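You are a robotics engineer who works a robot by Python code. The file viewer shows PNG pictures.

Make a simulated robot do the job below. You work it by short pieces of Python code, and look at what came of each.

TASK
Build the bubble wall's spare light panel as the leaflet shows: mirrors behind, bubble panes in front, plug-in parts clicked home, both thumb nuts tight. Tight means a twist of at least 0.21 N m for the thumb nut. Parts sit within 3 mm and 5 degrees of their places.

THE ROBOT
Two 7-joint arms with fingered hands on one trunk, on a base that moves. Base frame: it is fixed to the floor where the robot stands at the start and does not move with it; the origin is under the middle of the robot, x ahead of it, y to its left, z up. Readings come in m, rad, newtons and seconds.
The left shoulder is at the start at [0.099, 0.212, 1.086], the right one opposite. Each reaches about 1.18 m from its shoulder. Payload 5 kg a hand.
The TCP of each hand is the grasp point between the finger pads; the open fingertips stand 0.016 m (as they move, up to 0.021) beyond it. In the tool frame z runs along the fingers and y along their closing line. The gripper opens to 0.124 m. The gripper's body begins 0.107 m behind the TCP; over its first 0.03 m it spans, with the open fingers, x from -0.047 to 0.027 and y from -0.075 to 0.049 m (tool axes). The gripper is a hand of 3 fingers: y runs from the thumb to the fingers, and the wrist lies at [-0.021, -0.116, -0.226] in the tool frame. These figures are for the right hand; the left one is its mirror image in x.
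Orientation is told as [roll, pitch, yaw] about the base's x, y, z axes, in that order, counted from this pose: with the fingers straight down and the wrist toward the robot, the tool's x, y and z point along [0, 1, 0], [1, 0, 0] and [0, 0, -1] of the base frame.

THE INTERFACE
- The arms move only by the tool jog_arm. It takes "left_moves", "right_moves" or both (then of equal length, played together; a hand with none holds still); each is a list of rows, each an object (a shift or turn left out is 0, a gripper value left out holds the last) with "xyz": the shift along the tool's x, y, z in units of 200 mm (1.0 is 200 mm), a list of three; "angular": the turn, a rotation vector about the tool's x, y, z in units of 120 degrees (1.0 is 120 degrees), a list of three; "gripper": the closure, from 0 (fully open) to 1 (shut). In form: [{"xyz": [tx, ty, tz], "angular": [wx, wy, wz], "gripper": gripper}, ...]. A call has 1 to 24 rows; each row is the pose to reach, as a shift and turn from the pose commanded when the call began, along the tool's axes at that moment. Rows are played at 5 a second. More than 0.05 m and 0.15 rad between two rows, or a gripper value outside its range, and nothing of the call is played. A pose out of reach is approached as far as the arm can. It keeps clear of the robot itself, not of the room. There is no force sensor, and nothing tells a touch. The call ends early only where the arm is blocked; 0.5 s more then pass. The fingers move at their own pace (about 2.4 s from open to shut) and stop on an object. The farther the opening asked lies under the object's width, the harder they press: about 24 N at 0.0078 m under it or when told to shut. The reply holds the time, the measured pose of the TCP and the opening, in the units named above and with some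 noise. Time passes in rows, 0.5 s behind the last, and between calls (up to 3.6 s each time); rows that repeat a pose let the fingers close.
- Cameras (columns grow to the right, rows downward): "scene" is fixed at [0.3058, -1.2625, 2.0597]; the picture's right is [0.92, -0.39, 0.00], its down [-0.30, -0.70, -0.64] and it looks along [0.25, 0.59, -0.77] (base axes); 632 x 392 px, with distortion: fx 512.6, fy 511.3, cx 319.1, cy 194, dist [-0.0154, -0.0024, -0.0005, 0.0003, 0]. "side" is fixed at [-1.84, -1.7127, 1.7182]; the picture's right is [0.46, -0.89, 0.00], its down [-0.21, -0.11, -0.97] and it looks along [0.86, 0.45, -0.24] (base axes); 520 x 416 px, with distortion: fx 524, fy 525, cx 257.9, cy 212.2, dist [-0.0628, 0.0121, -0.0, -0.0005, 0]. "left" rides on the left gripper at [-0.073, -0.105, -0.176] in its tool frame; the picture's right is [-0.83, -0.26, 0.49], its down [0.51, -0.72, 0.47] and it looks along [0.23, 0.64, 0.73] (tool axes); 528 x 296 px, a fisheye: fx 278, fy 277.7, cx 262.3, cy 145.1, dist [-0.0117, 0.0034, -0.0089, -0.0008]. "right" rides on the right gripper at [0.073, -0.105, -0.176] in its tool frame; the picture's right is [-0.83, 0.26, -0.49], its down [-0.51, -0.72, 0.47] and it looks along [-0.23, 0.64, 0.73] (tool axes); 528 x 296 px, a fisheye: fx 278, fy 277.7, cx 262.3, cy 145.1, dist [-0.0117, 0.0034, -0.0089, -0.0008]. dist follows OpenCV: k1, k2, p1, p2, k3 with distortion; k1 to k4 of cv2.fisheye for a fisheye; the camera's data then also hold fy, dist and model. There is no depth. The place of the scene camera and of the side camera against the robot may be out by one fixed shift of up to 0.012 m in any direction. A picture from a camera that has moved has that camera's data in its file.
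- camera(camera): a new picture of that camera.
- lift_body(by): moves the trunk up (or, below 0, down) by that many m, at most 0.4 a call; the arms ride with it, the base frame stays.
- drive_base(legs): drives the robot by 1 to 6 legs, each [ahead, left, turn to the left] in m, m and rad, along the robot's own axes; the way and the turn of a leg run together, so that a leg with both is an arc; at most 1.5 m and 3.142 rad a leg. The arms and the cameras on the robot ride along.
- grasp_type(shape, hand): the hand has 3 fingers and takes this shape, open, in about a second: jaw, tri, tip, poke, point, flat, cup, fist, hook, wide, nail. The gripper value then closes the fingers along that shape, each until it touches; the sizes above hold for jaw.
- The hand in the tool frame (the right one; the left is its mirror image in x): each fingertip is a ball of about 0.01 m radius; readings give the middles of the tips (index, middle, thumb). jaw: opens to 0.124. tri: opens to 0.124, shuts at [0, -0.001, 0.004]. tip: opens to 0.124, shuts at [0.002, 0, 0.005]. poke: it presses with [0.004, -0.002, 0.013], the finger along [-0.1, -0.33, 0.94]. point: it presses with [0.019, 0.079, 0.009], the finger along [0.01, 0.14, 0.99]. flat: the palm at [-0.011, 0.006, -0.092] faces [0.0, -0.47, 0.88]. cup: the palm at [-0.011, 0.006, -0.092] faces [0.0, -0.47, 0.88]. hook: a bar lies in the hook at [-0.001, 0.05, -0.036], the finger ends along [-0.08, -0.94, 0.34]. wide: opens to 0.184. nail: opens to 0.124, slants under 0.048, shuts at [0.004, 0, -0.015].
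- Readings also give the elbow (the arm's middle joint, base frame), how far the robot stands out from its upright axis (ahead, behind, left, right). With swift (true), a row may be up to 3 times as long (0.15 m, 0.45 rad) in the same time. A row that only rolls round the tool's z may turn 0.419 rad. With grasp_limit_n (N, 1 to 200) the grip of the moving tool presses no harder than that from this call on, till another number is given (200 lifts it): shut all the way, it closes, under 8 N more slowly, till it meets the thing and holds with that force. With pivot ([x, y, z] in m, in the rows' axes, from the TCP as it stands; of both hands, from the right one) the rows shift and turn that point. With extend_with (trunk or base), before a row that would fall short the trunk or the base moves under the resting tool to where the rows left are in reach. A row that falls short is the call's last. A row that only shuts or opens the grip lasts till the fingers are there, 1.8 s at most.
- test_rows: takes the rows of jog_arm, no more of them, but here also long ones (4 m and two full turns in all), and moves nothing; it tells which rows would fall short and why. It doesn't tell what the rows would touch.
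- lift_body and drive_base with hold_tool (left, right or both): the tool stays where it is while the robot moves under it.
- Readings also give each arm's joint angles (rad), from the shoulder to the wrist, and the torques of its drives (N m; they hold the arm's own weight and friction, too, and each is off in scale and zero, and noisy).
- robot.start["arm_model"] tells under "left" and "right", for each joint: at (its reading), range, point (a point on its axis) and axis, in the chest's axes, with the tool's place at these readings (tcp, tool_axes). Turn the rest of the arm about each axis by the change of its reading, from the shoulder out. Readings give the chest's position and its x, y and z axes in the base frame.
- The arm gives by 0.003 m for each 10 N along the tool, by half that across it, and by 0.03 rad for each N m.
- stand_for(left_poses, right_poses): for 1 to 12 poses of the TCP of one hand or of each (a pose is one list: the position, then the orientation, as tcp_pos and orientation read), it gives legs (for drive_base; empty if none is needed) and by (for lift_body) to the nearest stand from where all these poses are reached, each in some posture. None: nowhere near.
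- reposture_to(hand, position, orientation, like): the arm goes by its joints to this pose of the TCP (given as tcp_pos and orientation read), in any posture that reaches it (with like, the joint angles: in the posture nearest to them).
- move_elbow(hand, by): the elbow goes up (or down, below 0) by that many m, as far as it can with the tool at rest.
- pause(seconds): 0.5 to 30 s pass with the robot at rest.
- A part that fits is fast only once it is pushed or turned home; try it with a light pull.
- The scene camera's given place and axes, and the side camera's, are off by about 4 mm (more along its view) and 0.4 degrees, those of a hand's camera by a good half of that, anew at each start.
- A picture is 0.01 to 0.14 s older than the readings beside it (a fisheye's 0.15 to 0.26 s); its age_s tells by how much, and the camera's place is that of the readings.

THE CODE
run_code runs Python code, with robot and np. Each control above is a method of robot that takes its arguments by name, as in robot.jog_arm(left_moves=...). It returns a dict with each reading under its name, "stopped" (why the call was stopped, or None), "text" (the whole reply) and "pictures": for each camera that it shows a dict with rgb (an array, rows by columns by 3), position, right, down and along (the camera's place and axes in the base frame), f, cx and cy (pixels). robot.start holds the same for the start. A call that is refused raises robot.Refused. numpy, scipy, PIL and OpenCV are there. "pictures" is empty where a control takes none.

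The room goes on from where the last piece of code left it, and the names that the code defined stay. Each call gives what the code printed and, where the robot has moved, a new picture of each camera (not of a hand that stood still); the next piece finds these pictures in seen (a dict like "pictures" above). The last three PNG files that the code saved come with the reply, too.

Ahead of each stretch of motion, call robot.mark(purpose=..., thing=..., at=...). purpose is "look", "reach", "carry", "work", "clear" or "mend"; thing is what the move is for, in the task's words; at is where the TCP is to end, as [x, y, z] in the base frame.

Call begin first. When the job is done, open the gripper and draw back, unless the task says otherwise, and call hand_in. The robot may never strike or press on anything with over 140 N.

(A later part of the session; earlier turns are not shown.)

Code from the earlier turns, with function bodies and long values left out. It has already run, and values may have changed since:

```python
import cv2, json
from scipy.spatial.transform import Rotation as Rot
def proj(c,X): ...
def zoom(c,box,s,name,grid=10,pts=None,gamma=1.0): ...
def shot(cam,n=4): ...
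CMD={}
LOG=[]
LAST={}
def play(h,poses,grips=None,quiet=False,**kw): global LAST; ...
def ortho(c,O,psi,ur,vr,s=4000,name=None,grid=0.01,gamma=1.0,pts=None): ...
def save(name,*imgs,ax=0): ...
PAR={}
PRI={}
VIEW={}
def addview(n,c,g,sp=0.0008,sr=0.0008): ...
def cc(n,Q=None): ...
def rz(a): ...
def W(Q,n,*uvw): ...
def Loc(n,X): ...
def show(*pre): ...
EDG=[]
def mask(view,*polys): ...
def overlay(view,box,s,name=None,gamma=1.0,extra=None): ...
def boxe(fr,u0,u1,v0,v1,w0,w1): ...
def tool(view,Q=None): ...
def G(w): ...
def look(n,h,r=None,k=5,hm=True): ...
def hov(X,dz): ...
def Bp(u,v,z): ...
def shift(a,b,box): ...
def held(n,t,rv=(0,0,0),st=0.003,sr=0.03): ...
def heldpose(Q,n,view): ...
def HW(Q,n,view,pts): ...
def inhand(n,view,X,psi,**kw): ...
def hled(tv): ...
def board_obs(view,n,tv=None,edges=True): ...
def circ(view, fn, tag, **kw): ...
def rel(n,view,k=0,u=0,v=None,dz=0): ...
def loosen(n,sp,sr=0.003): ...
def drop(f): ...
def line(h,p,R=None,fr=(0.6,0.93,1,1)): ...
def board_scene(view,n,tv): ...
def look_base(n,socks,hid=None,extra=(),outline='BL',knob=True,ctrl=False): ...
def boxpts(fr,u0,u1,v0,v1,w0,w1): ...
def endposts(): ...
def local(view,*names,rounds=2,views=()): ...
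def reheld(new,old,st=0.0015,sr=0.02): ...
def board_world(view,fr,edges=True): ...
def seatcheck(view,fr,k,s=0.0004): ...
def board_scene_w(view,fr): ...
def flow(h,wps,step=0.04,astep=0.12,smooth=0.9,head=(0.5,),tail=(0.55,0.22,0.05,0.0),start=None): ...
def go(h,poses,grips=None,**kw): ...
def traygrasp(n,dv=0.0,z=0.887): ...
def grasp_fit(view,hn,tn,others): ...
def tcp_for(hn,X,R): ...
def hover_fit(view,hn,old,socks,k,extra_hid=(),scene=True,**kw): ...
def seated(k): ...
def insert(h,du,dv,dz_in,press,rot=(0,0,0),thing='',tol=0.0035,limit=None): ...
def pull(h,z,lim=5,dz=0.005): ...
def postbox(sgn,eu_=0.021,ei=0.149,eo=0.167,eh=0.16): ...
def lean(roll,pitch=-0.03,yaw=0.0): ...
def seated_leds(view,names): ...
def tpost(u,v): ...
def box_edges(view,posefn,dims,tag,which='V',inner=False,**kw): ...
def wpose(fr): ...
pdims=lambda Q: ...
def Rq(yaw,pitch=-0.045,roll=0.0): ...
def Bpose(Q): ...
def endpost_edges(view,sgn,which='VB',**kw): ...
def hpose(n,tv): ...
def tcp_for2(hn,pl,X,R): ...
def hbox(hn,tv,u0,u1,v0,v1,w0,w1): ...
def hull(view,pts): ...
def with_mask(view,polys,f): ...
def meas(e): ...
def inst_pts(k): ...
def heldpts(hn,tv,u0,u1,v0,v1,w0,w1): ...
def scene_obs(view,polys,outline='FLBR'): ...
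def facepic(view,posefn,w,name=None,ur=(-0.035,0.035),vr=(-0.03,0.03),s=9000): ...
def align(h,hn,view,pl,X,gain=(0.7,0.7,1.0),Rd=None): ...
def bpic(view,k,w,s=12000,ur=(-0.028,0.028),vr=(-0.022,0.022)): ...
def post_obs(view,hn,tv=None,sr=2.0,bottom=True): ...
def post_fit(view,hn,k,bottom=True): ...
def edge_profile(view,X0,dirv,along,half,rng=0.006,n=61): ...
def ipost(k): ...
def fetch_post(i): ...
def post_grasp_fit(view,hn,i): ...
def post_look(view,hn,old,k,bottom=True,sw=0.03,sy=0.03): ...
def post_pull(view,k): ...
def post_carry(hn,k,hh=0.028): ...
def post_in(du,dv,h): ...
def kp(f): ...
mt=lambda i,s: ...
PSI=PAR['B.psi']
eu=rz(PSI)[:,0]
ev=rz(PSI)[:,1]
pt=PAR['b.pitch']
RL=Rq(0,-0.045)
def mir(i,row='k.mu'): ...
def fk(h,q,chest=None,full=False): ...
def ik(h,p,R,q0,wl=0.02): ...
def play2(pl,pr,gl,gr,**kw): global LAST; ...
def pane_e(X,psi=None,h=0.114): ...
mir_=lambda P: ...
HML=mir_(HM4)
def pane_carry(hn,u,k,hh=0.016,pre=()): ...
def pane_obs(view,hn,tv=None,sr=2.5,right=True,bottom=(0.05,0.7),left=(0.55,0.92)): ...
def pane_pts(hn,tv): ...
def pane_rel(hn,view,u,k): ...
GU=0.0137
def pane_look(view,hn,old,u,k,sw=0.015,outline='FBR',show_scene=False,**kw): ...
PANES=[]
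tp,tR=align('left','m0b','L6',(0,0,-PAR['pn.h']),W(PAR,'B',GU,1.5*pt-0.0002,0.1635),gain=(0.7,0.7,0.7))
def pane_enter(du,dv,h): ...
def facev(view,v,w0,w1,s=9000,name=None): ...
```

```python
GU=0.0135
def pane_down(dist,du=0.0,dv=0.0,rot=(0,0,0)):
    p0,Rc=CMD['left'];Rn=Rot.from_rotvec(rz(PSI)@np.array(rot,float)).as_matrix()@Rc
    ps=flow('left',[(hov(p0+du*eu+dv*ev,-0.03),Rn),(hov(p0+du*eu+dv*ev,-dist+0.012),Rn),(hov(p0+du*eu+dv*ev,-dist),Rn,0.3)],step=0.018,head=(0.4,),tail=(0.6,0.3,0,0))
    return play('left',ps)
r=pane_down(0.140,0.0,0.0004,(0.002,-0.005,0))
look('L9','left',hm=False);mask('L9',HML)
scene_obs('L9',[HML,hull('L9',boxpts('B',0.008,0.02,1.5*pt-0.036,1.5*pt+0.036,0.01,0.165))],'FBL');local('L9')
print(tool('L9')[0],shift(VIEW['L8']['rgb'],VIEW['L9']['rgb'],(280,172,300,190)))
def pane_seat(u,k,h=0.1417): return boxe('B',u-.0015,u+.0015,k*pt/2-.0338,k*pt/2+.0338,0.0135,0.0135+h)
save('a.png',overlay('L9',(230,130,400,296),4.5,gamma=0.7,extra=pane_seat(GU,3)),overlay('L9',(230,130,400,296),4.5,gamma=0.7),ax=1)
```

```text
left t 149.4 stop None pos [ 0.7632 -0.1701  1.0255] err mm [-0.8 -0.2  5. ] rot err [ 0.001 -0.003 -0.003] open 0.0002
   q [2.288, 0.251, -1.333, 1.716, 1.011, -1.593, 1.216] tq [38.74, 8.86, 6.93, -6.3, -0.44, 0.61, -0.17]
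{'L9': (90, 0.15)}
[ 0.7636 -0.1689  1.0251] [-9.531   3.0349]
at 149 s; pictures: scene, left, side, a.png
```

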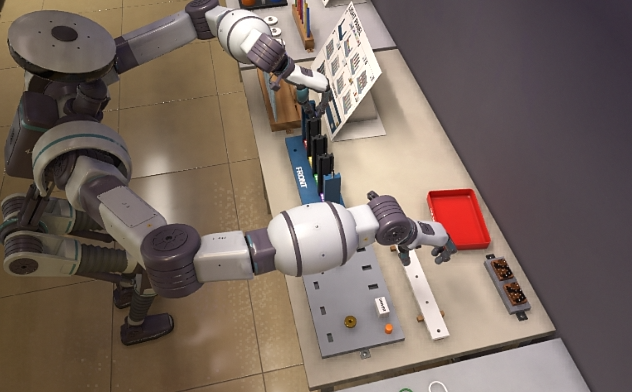

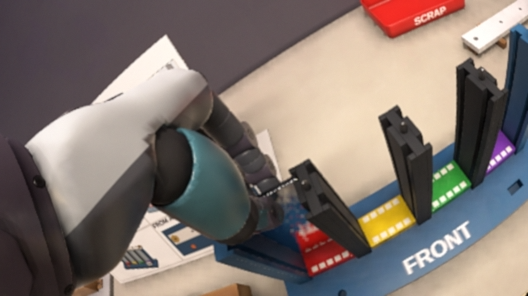

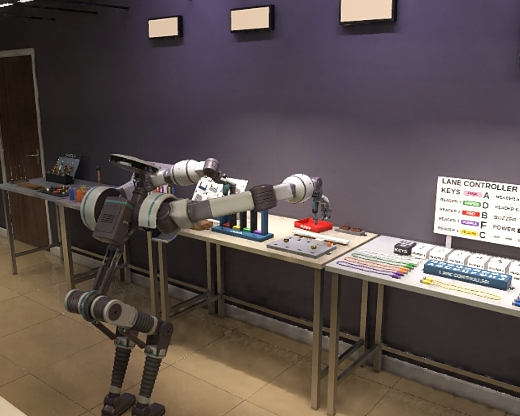

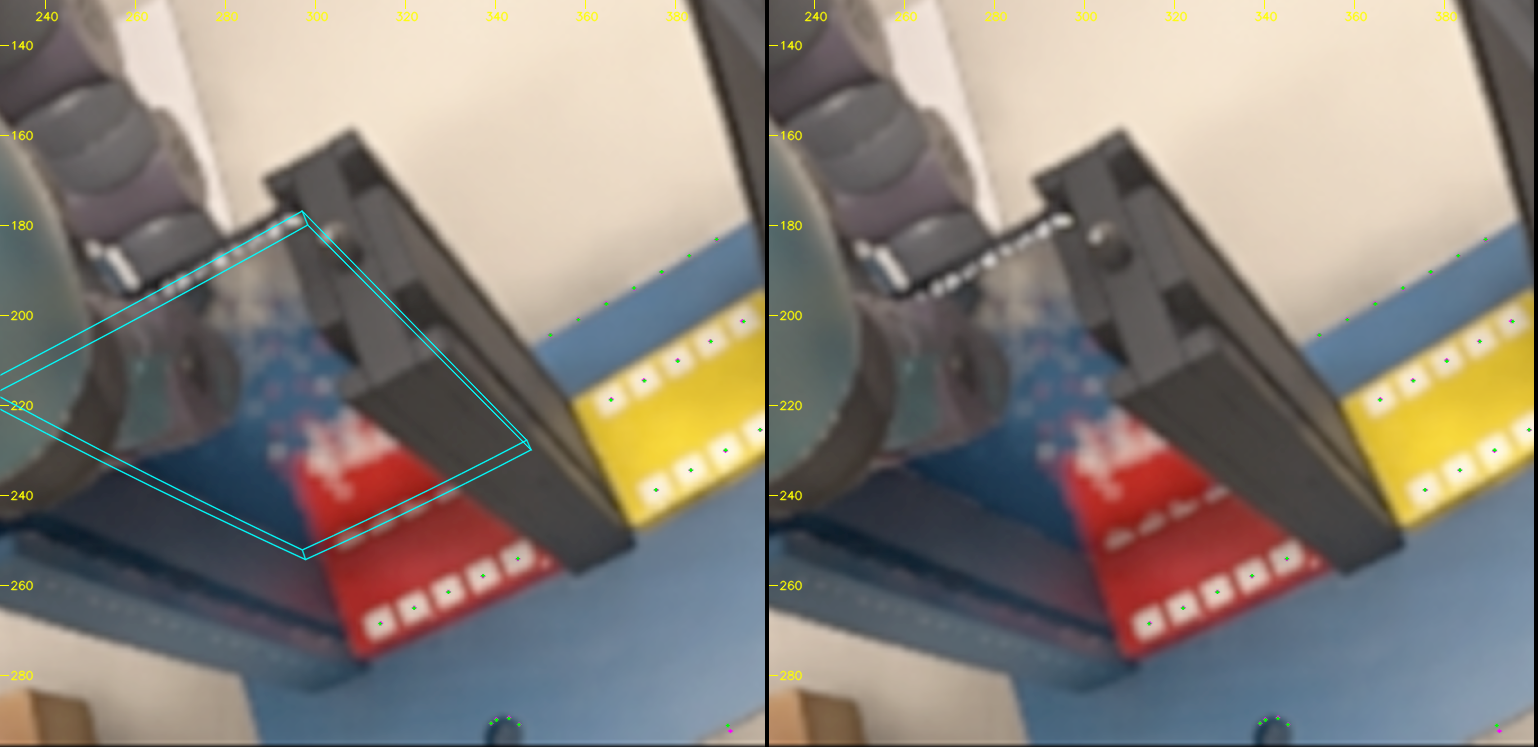

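```python
import inspect
for i in range(4): print(np.round(mir(i),4), np.round(mir(i,'k.gu'),4), np.round(Loc('B',mir(i)),4))
print({k:round(v,5) for k,v in PAR.items() if k.startswith(('k.','K.','pn.','m0','mA','mB','mC','mD','mX'))})
print([k for k in VIEW][-25:])
print(sorted({k.split('.')[0] for k in PAR}))
for L in LOG[-14:]: print(L['h'],np.round(L['cmd'][0],4),np.round(L['r'][L['h']+'_tcp_pos'],4),L['r'].get(L['h']+'_opening'),L['r'].get('time'))
print(LAST.keys())
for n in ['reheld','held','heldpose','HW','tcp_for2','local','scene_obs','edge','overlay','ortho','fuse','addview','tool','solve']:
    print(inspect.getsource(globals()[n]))
```

```text
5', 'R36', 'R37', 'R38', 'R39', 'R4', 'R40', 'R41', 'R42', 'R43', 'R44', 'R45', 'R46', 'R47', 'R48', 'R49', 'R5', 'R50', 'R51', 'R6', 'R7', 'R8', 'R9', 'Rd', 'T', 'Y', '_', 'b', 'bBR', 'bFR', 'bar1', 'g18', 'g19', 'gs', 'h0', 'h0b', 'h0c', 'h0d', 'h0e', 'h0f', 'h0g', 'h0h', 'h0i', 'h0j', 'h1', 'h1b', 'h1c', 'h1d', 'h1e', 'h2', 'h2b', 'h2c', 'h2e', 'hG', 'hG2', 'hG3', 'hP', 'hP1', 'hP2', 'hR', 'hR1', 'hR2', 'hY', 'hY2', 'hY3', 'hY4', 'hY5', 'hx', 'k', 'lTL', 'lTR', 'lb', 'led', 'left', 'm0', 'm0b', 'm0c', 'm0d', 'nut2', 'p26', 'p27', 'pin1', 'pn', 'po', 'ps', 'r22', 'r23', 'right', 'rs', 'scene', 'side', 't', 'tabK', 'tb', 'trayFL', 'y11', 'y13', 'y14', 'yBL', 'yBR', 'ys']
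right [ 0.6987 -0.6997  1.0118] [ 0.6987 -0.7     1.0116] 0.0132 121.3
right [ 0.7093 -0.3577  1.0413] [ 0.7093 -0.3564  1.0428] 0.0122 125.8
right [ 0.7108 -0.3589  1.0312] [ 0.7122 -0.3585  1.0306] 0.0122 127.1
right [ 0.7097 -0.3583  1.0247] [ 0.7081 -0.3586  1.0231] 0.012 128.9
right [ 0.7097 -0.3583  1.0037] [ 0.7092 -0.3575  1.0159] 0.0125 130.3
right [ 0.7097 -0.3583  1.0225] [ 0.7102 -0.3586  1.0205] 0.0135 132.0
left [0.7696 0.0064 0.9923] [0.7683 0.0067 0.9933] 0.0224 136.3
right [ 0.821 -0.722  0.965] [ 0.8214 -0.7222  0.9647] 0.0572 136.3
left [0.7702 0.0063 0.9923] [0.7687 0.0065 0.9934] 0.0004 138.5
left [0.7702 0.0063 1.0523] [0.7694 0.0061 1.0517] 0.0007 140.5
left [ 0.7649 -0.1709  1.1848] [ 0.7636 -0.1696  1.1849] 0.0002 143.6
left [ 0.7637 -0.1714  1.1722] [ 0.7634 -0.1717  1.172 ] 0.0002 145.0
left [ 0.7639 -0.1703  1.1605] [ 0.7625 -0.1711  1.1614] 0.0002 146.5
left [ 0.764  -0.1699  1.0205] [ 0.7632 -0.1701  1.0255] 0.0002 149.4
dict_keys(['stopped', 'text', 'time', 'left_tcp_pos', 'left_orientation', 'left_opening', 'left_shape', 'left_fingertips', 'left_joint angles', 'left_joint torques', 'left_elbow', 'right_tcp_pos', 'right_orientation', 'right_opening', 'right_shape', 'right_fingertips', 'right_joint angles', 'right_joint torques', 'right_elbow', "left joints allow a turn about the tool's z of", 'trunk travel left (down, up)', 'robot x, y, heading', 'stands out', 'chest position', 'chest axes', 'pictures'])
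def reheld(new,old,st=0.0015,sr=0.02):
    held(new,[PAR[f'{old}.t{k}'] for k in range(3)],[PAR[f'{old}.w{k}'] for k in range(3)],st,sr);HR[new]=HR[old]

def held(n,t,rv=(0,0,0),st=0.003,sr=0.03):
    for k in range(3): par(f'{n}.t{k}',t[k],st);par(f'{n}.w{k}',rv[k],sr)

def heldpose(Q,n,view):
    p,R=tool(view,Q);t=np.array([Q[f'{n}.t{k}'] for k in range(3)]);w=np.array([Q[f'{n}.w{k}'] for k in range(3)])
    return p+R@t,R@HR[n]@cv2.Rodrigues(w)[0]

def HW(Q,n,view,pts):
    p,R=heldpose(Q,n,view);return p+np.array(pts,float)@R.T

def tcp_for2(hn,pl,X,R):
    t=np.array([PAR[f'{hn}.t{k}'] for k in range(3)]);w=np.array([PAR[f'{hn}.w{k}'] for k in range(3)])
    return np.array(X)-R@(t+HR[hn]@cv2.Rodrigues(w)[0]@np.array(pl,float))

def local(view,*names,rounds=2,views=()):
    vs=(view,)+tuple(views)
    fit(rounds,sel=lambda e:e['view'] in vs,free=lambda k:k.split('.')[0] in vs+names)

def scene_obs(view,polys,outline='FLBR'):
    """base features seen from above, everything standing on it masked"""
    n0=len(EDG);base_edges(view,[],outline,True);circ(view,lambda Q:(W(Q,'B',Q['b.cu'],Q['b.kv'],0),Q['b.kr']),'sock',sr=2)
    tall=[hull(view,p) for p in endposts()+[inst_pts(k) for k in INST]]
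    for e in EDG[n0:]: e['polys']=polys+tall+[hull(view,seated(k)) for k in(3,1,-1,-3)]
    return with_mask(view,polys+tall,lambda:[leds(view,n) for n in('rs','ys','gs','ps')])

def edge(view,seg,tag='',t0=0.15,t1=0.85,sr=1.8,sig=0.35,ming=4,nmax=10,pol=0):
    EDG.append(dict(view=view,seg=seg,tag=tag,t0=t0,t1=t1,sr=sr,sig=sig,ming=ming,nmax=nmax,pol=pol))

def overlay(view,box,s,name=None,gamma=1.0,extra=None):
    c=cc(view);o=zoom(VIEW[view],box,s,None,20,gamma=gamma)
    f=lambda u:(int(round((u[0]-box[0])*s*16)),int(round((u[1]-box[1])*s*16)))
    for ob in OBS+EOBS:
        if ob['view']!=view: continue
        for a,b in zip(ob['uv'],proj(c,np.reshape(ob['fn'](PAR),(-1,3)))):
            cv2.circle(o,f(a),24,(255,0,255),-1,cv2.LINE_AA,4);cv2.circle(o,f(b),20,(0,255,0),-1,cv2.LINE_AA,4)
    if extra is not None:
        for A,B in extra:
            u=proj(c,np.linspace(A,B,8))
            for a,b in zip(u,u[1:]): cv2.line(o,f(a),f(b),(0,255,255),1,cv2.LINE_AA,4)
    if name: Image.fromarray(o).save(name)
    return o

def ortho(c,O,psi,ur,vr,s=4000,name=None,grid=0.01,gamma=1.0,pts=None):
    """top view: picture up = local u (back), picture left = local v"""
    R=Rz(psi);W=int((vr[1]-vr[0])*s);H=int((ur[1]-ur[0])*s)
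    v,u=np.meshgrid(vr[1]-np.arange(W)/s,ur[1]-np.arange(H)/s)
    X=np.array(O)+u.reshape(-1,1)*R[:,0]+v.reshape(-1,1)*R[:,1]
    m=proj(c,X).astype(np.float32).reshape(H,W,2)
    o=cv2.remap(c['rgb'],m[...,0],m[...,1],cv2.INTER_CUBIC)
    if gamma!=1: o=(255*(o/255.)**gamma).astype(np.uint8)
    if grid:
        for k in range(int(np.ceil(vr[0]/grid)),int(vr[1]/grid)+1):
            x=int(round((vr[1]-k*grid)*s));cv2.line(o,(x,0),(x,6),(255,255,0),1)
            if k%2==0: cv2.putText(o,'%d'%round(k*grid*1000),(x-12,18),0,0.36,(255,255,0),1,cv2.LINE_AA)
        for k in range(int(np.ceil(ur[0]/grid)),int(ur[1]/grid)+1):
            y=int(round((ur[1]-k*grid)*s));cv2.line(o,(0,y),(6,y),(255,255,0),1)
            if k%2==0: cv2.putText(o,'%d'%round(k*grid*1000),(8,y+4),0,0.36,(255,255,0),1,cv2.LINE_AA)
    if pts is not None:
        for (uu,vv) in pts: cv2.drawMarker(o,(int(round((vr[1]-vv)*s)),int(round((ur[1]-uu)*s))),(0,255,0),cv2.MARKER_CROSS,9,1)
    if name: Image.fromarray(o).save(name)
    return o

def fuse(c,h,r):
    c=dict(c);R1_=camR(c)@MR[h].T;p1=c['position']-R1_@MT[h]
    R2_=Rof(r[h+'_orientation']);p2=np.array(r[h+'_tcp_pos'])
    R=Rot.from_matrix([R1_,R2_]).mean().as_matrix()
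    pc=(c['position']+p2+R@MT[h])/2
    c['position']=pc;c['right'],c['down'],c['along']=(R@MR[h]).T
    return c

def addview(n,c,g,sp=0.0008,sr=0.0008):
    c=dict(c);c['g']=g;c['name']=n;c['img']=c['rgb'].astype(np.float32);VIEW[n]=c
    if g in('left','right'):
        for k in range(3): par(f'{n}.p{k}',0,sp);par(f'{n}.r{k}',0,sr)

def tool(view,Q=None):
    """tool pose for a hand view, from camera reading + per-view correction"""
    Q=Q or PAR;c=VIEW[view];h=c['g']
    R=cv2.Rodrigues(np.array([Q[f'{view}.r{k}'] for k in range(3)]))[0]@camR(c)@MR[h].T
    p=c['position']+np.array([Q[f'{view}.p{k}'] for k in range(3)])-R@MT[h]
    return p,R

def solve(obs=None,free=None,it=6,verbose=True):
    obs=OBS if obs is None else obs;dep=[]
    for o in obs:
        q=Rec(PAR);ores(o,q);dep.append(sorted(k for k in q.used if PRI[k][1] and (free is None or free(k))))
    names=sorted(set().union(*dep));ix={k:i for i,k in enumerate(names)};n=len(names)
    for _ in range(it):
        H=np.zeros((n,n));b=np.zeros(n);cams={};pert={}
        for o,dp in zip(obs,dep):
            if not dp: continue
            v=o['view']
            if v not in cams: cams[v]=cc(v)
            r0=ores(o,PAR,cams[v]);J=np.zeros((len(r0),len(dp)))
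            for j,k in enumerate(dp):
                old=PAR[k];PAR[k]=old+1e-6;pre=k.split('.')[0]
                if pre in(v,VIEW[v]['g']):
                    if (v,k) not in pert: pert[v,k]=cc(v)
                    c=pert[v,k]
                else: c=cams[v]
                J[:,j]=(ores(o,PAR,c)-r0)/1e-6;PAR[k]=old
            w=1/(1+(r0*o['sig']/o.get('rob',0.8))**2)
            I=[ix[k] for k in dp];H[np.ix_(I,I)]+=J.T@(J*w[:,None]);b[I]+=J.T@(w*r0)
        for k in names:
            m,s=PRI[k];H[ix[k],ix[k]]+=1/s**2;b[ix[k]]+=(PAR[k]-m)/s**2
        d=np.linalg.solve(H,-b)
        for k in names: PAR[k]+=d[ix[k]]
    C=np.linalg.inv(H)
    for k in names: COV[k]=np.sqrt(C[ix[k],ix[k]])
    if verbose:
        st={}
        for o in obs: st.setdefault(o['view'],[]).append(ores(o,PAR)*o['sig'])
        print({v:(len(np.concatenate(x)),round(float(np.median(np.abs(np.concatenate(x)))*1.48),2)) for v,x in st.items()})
at 149 s; pictures: none, as the robot has not moved
```

```python
for i in range(4): print(np.round(mir(i),4), np.round(mir(i,'k.gu'),4), np.round(Loc('B',mir(i)),4))
print({k:round(float(v),5) for k,v in PAR.items() if k.startswith(('k.','K.','pn.','m0'))})
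print([k for k in VIEW][-15:])
print(list(EDG[-1].keys()),len(EDG))
```

```text
[0.7699 0.0092 0.9994] [0.6917 0.023  0.9994] [-0.0108  0.2931  0.1263]
[0.7837 0.0875 0.9994] [0.7056 0.1014 0.9994] [-0.011   0.3727  0.1263]
[0.7976 0.1659 0.9994] [0.7195 0.1797 0.9994] [-0.0113  0.4523  0.1263]
[0.8115 0.2442 0.9994] [0.7333 0.2581 0.9994] [-0.0116  0.5318  0.1263]
{'K.x': 0.7225, 'K.y': -0.02824, 'K.z': 0.8855, 'K.psi': -0.17527, 'k.u': 0.05891, 'k.l': 0.32829, 'k.mu': 0.04012, 'k.gu': -0.03924, 'k.v0': 0.04512, 'k.p': 0.07957, 'pn.v': 0.03383, 'k.h': 0.11393, 'k.t': 0.0316, 'm0.t0': 0.00188, 'm0.w0': 0.0, 'm0.t1': 4e-05, 'm0.w1': 0.0, 'm0.t2': -0.00632, 'm0.w2': 0.0, 'pn.h': 0.14171, 'pn.t': 0.0015, 'm0b.t0': 0.0011, 'm0b.w0': -0.00076, 'm0b.t1': -0.00075, 'm0b.w1': 0.01275, 'm0b.t2': -0.00616, 'm0b.w2': -0.00858, 'm0c.t0': 0.00108, 'm0c.w0': -0.00202, 'm0c.t1': -0.00082, 'm0c.w1': 0.0129, 'm0c.t2': -0.00621, 'm0c.w2': -0.00792, 'm0d.t0': 0.00115, 'm0d.w0': -0.00411, 'm0d.t1': -0.00093, 'm0d.w1': 0.0184, 'm0d.t2': -0.00625, 'm0d.w2': 0.00171}
['R48', 'R49', 'R50', 'L2', 'L3', 'R51', 'S51', 'L4', 'L5', 'S52', 'L6', 'S53', 'L7', 'L8', 'L9']
['view', 'cur', 'tag', 't0', 't1', 'sr', 'sig', 'ming', 'nmax', 'pol', 'polys'] 542
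at 149 s; pictures: none, as the robot has not moved
```

```python
PANES.append((GU,3))
PAR['pn.h']=0.144;PRI['pn.h']=(0.144,PRI['pn.h'][1])
def pane_grasp_pt(i,row='k.mu',dz=-0.007): return mir(i,row)-0.003*ev+[0,0,dz]+0.0006*eu
def pane_next(g,zrel,w=0.022,wrel=None,zt=1.097):
    p0,Rc=CMD['left'];a=p0.copy();a[2]=zrel
    pre=[(a,Rc),(a,Rc)]
    b=a.copy();b[2]=zt;vb=Loc('B',b)[1]
    c=b+ev*(0.185-vb)
    d=g.copy();d[2]=g[2]+0.045
    ps=pre+flow('left',[(b,RL),(c,RL),(d,RL),(hov(g,0.012),RL,0.6),(g,RL,0.4)],step=0.04,head=(0.3,0.7),tail=(0.55,0.22,0.05,0),smooth=0.8,start=(a,Rc))
    gr=[G(w)]*len(ps)
    if wrel is not None: gr[:4]=[G(wrel)]*4
    return ps,gr
g=pane_grasp_pt(1)
ps,gr=pane_next(g,1.0255)
for p,R in ps: print(np.round(Loc('B',p),4))
robot.mark(purpose='clear',thing='mirror',at=[float(x) for x in ps[5][0]])
r=go('left',ps[:2],gr[:2]) if False else None
print(len(ps))
```

```text
[0.0153 0.1158 0.1524]
[0.0153 0.1158 0.1524]
[0.0153 0.1158 0.164 ]
[0.0153 0.1158 0.1913]
[0.0153 0.1283 0.2178]
[0.0152 0.1611 0.2236]
[0.0129 0.1991 0.2184]
[0.0082 0.236  0.2074]
[0.0031 0.2728 0.1956]
[-0.0021  0.3095  0.1837]
[-0.0071  0.3455  0.1716]
[-0.01    0.3666  0.1549]
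[-0.0104  0.3697  0.1341]
[-0.0104  0.3697  0.1235]
[-0.0104  0.3697  0.1201]
[-0.0104  0.3697  0.1193]
[-0.0104  0.3697  0.1193]
17
at 149 s; pictures: none, as the robot has not moved
```

```python
robot.mark(purpose='clear',thing='mirror',at=[float(x) for x in ps[1][0]])
r=play('left',ps[:2],gr[:2])
robot.mark(purpose='reach',thing='mirror',at=[float(x) for x in g])
r=go('left',ps[2:],gr[2:])
look('L10','left',hm=False);mask('L10',HML)
c=shot('scene',4);addview('S54',c,'scene')
ex=[]
for i in range(1,4):
    X=mir(i);e=rz(PAR['K.psi'])[:,1]*0.0338;ex+=[(X-e,X+e),(X-e,X-e-[0,0,.08])]
save('a.png',overlay('L10',(160,60,460,296),3,gamma=0.7,extra=ex))
save('b.png',overlay('S54',(260,60,420,240),5,gamma=0.8,extra=pane_seat(GU,3,0.145)))
```

```text
left t 150.3 stop None pos [ 0.7632 -0.17    1.026 ] err mm [-0.8 -0.1  0.5] rot err [ 0.003 -0.001 -0.002] open 0.0023
   q [2.288, 0.25, -1.333, 1.712, 1.012, -1.597, 1.215] tq [42.49, 5.72, 10.24, -6.03, -0.63, 1.86, 0.1]
left t 153.6 stop None pos [0.7829 0.0839 0.993 ] err mm [-0.9 -0.6  0.6] rot err [0.001 0.001 0.005] open 0.0206
   q [2.166, 0.738, -1.251, 1.929, 1.075, -1.47, 0.965] tq [38.81, 4.55, 9.54, -3.68, -0.15, 2.0, 0.04]
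at 154 s; pictures: scene, left, side, a.png, b.png
```

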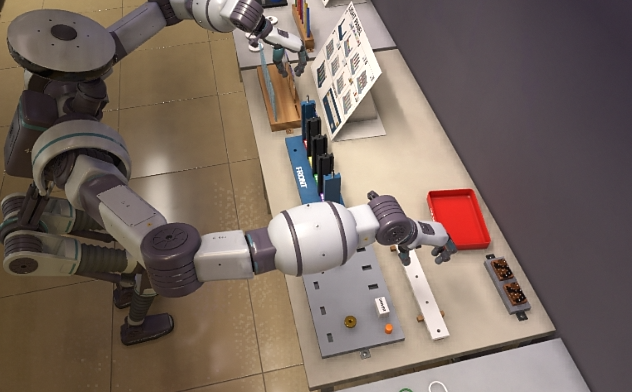

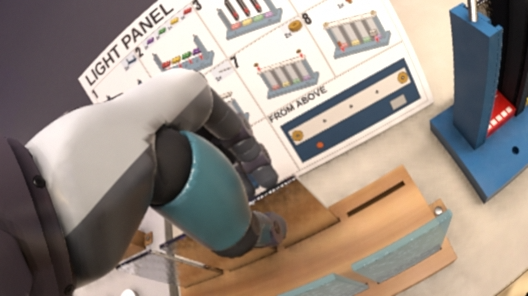

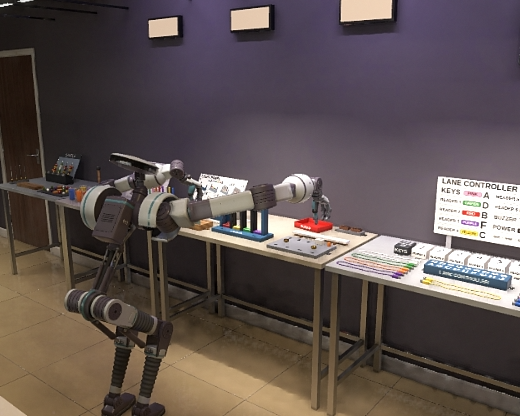

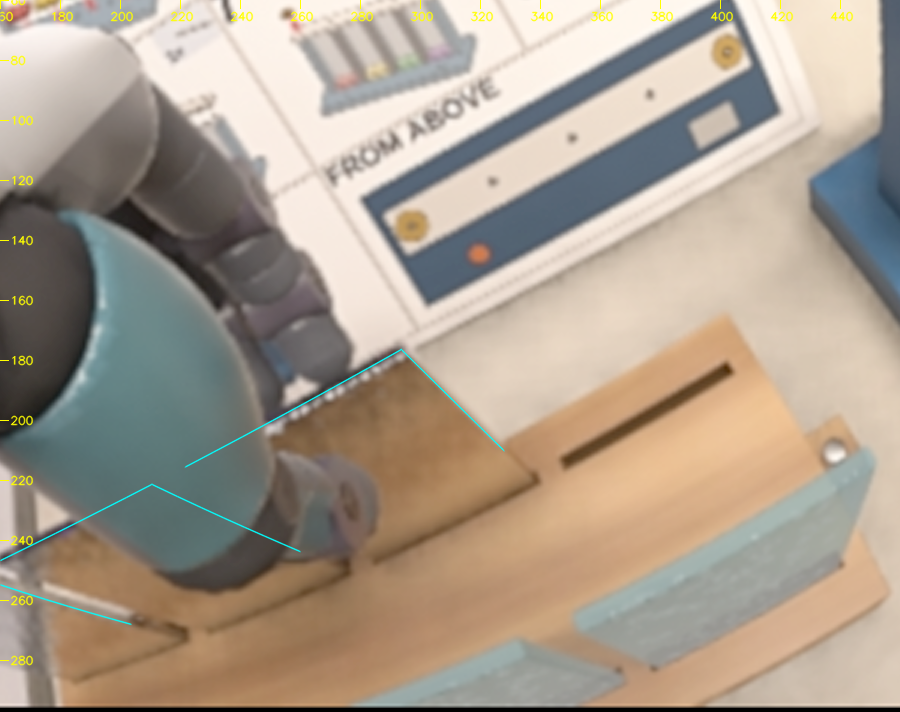

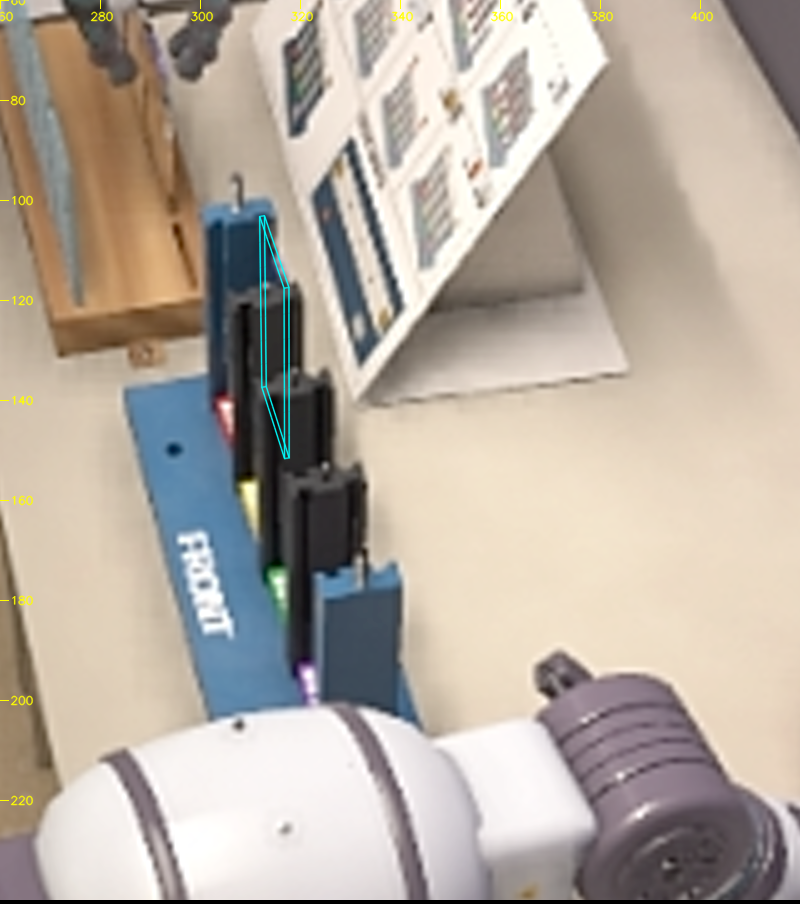

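```python
c=shot('side',4);addview('D54',c,'side')
save('a.png',zoom(VIEW['L10'],(420,0,528,160),6,None,20,gamma=0.6),overlay('D54',(205,195,280,250),12,gamma=0.7,extra=pane_seat(GU,3,0.145)),ax=1)
save('b.png',zoom(VIEW['S54'],(295,88,340,160),14,None,20,gamma=0.6))
```

```text
at 154 s; pictures: a.png, b.png
```

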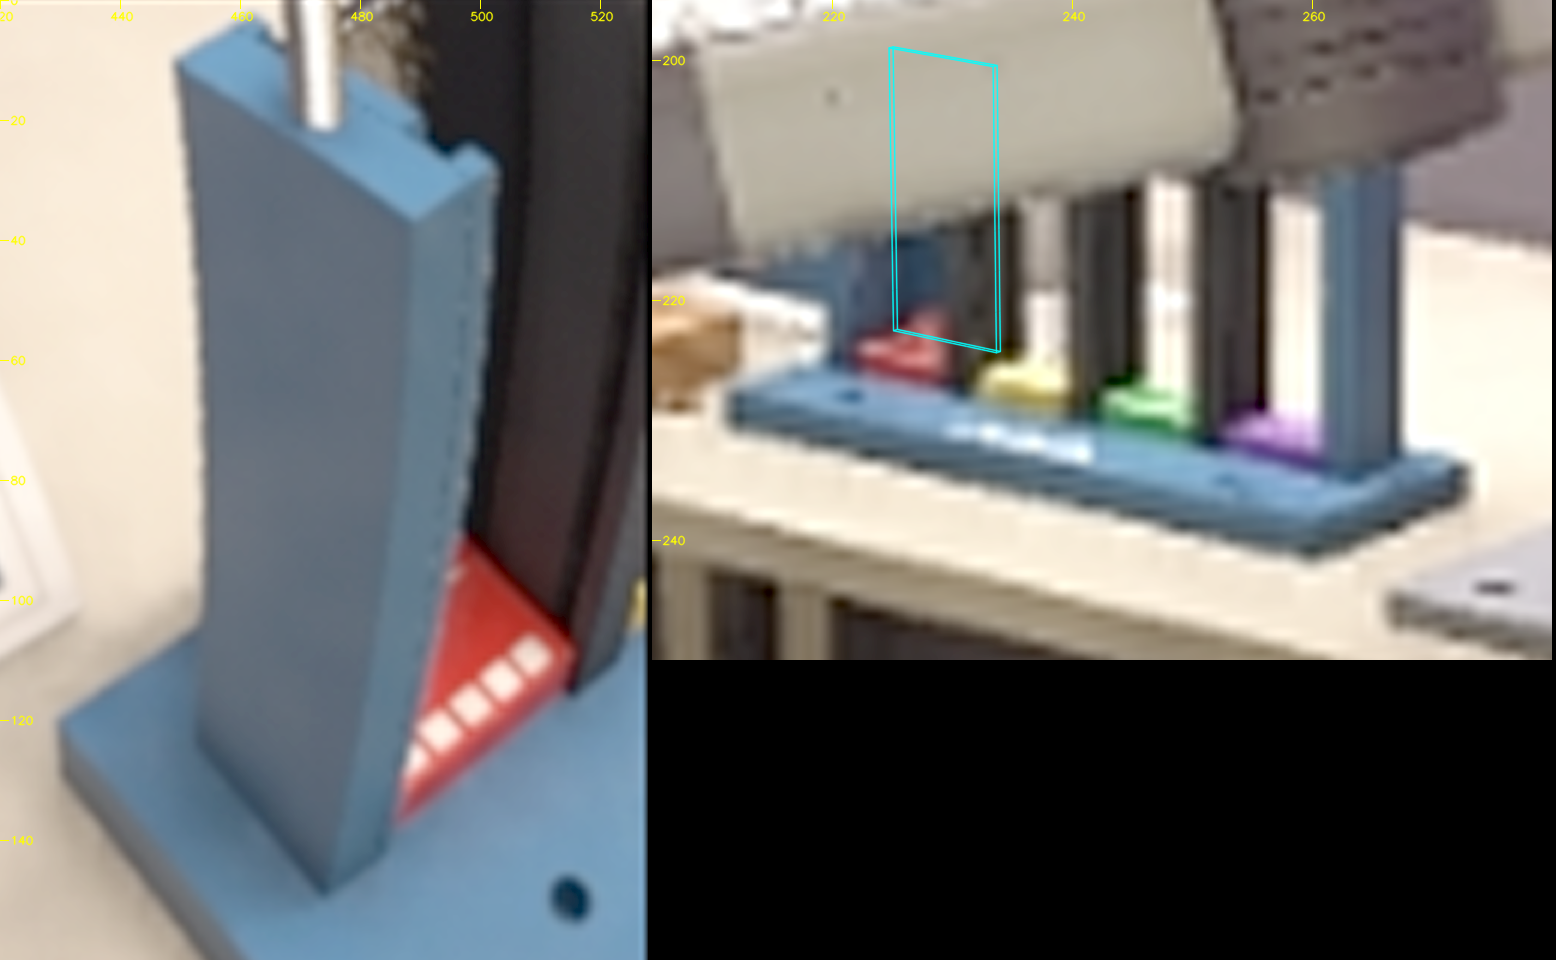

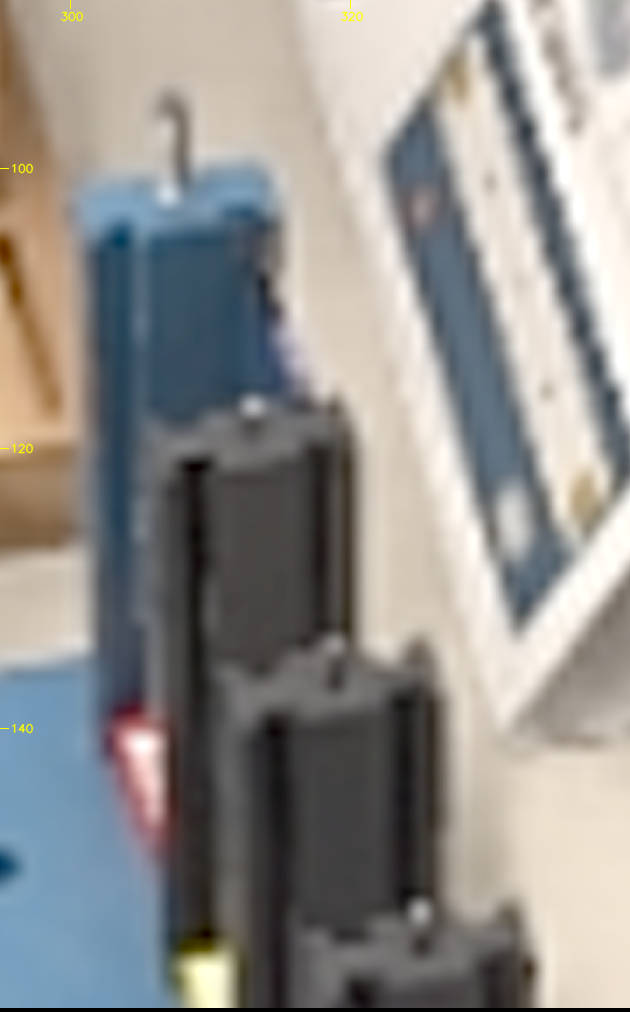

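```python
def pane_grip(n,view,X,thing):
    p0,Rc=CMD['left'];robot.mark(purpose='reach',thing=thing,at=[float(x) for x in p0])
    pc=p0+0.0004*eu
    r=play('left',[(pc,Rc)]*3,[G(0.014),1,1],grasp_limit_n=12)
    look(view,'left',hm=False);mask(view,HML);inhand(n,view,X,PAR['K.psi'],st=0.001,sr=0.02)
    print('t',[round(PAR[f'{n}.t{k}']*1e3,1) for k in range(3)]);return r
r=pane_grip('m1','L11',mir(1),'mirror')
ex=[]
X=mir(1);e=rz(PAR['K.psi'])[:,1]*0.0338;ex+=[(X-e,X+e),(X-e,X-e-[0,0,.11])]
save('a.png',overlay('L11',(200,140,380,296),5,gamma=0.7,extra=ex))
```

```text
left t 155.4 stop None pos [0.7829 0.0839 0.9931] err mm [-1.3 -0.5  0.7] rot err [0.001 0.001 0.005] open 0.0005
   q [2.166, 0.738, -1.251, 1.929, 1.075, -1.47, 0.965] tq [38.12, 5.36, 9.9, -5.03, -0.53, 2.22, -0.07]
t [1.8, 0.4, -6.2]
at 155 s; pictures: scene, left, side, a.png
```

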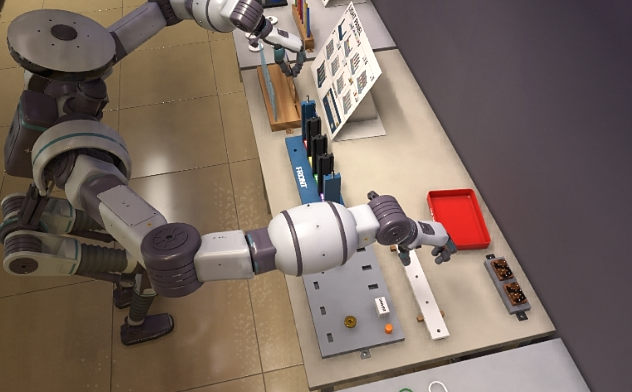

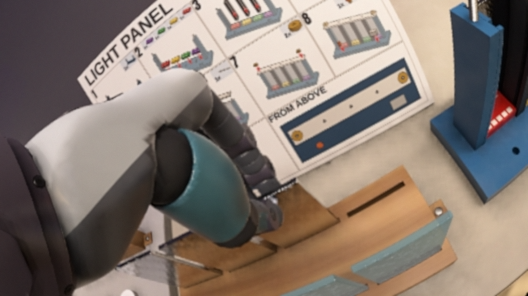

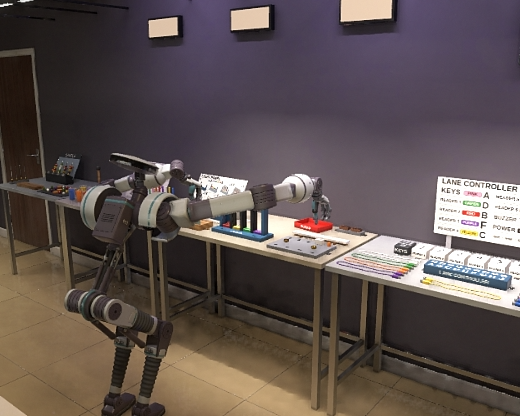

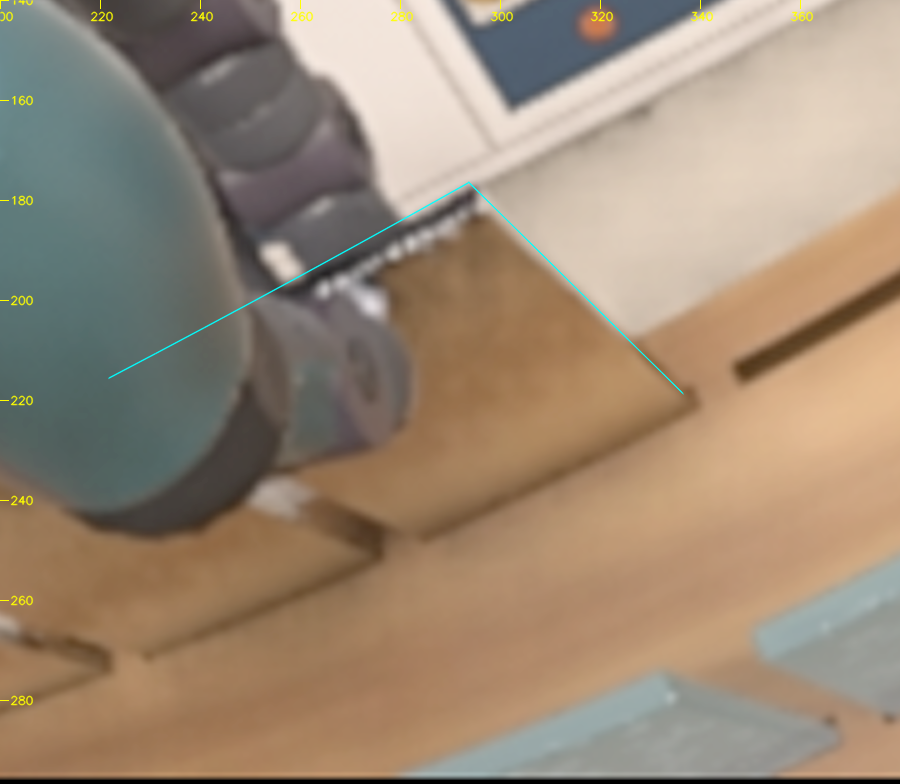

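```python
def pane_prior(n,t1=-0.0008,w1=0.013):
    held(n,[PAR[n+'.t0']-0.0004,t1,PAR[n+'.t2']],[0,w1,0],0.001,0.02)
    PAR[n+'.t1']=t1;PAR[n+'.w1']=w1
pane_prior('m1');print({k:round(float(v),4) for k,v in PAR.items() if k.startswith('m1.')})
def pane_take(n,u,k,thing,hh=0.011):
    p0,Rc=CMD['left'];tp=tcp_for2(n,(0,0,-PAR['pn.h']),W(PAR,'B',u,k*pt/2,0.16+hh),RL);zt=tp[2]-hh+0.038
    a=p0.copy();a[2]=zt-0.035
    vb=Loc('B',p0)[1]
    b=p0-0.06*ev;b[2]=zt
    wp=[(hov(p0,0.035),RL,0.45),(a,RL),(b,RL)]
    if k<3 or True:
        vv=Loc('B',tp)[1];wp+=[(np.r_[tp[:2]+0.02*ev[:2],zt],RL)]
    wp+=[(hov(tp,0.012),RL,0.5),(tp,RL,0.3)]
    ps=flow('left',wp,step=0.04,head=(0.3,0.7),tail=(0.55,0.22,0.05,0,0),smooth=0.8)
    return ps,tp
ps,tp=pane_take('m1',GU,1,'mirror')
for p,R in ps: print(np.round(Loc('B',p)-[0,0,0.138],4))
```

```text
{'m1.t0': 0.0014, 'm1.w0': 0.0, 'm1.t1': -0.0008, 'm1.w1': 0.013, 'm1.t2': -0.0062, 'm1.w2': 0.0}
[-0.01    0.3697 -0.0136]
[-0.01    0.3697 -0.0017]
[-0.01    0.3697  0.0198]
[-0.01    0.3697  0.0522]
[-0.01    0.3697  0.0901]
[-0.01    0.3697  0.1279]
[-0.01    0.3606  0.1606]
[-0.01    0.3344  0.1833]
[-0.0086  0.2998  0.1954]
[-0.0051  0.2628  0.1979]
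[-0.0012  0.2251  0.1979]
[0.0027 0.1874 0.1979]
[0.0066 0.1498 0.1979]
[0.0106 0.1121 0.1979]
[0.0142 0.0759 0.1971]
[0.0161 0.0503 0.1911]
[0.0162 0.0396 0.1802]
[0.0162 0.0376 0.1739]
[0.0162 0.0376 0.1714]
[0.0162 0.0376 0.1709]
[0.0162 0.0376 0.1709]
[0.0162 0.0376 0.1709]
at 155 s; pictures: none, as the robot has not moved
```

```python
robot.mark(purpose='carry',thing='mirror',at=[float(x) for x in tp])
r=go('left',ps)
q,o=pane_look('L12','m1b','m1',GU,1)
```

```text
left t 159.9 stop None pos [ 0.7492 -0.2455  1.1828] err mm [-1.9  1.5  0.8] rot err [0.001 0.001 0.005] open 0.0013
   q [2.506, 0.049, -1.258, 1.421, 1.178, -1.677, 1.134] tq [44.67, 12.41, 8.24, -6.88, -0.55, 1.85, 0.11]
{'L12': (100, 0.13)}
{'L12': (140, 0.17)}
m1b.t0=1.2(0.4)  m1b.w0=-10.0(6.0)  m1b.t1=-1.4(0.4)  m1b.w1=8.5(2.7)  m1b.t2=-6.1(0.5)  m1b.w2=-6.6(7.5)
L12.p0=0.2(0.3)  L12.r0=-0.2(0.7)  L12.p1=-0.3(0.3)  L12.r1=-0.1(0.7)  L12.p2=-0.3(0.4)  L12.r2=-0.4(0.7)
pane foot rel mm [-0.8 -0.6 11.2] tilt/yaw [-0.011  0.008 -0.003] top [  0.4   0.9 155.2] tool-cmd [-0.0004  0.0012  0.0004]
at 160 s; pictures: scene, left, side, a.png
```

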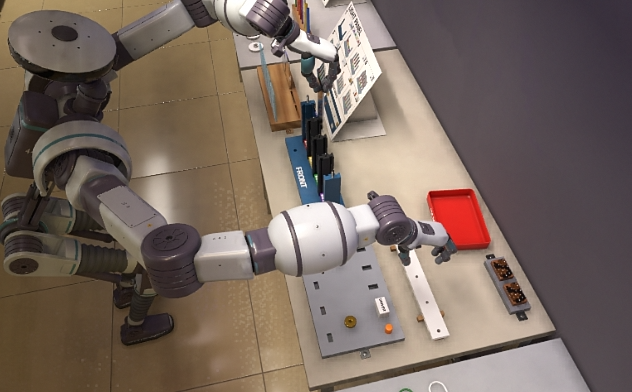

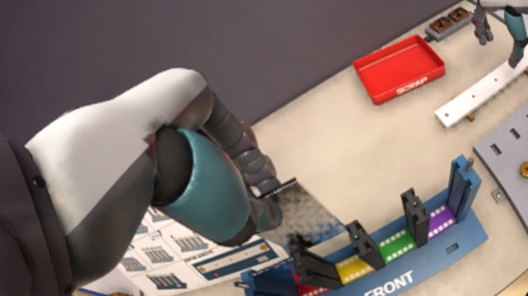

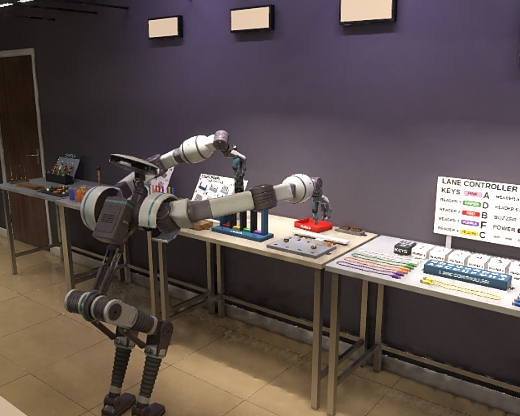

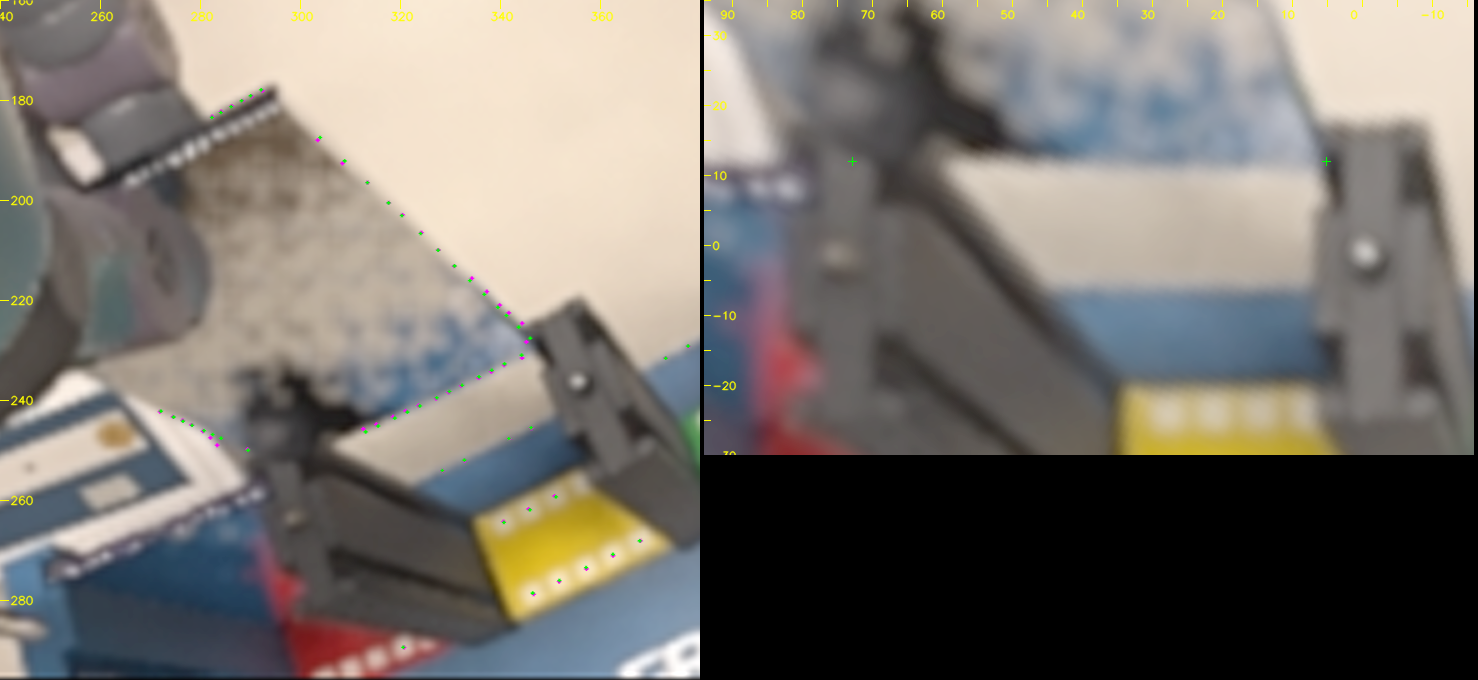

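```python
def pane_align(hn,view,u,k,thing,h=0.0035,du=0.0,dv=-0.0001):
    tp,Rn=align('left',hn,view,(0,0,-PAR['pn.h']),W(PAR,'B',u+du,k*pt/2+dv,0.16+h),gain=(0.7,)*3)
    robot.mark(purpose='carry',thing=thing,at=[float(x) for x in tp])
    print('shift',np.round(rz(PSI).T@(tp-CMD['left'][0])*1e3,1))
    return play('left',line('left',tp,Rn,fr=(0.6,0.95,1,1)))
r=pane_align('m1b','L12',GU,1,'mirror')
q,o=pane_look('L13','m1c','m1b',GU,1,sw=0.006)
```

```text
shift [-0.  -0.5 -7.7]
left t 160.9 stop None pos [ 0.7505 -0.2469  1.1745] err mm [-0.5  0.6  0.2] rot err [0.003 0.005 0.003] open 0.0013
   q [2.499, 0.051, -1.265, 1.431, 1.168, -1.677, 1.14] tq [41.8, 11.18, 7.74, -6.98, -0.3, 2.11, 0.15]
{'L13': (100, 0.21)}
{'L13': (141, 0.24)}
m1c.t0=1.2(0.4)  m1c.w0=-9.3(4.4)  m1c.t1=-1.5(0.3)  m1c.w1=8.2(2.4)  m1c.t2=-6.1(0.5)  m1c.w2=-6.8(4.9)
L13.p0=0.2(0.3)  L13.r0=-0.1(0.7)  L13.p1=-0.1(0.3)  L13.r1=-0.1(0.7)  L13.p2=-0.1(0.4)  L13.r2=-0.3(0.7)
pane foot rel mm [-0.7  1.1  3.2] tilt/yaw [-0.001  0.006 -0.003] top [  0.2   1.2 147.2] tool-cmd [-0.0004  0.0021  0.    ]
at 161 s; pictures: scene, left, side, a.png
```

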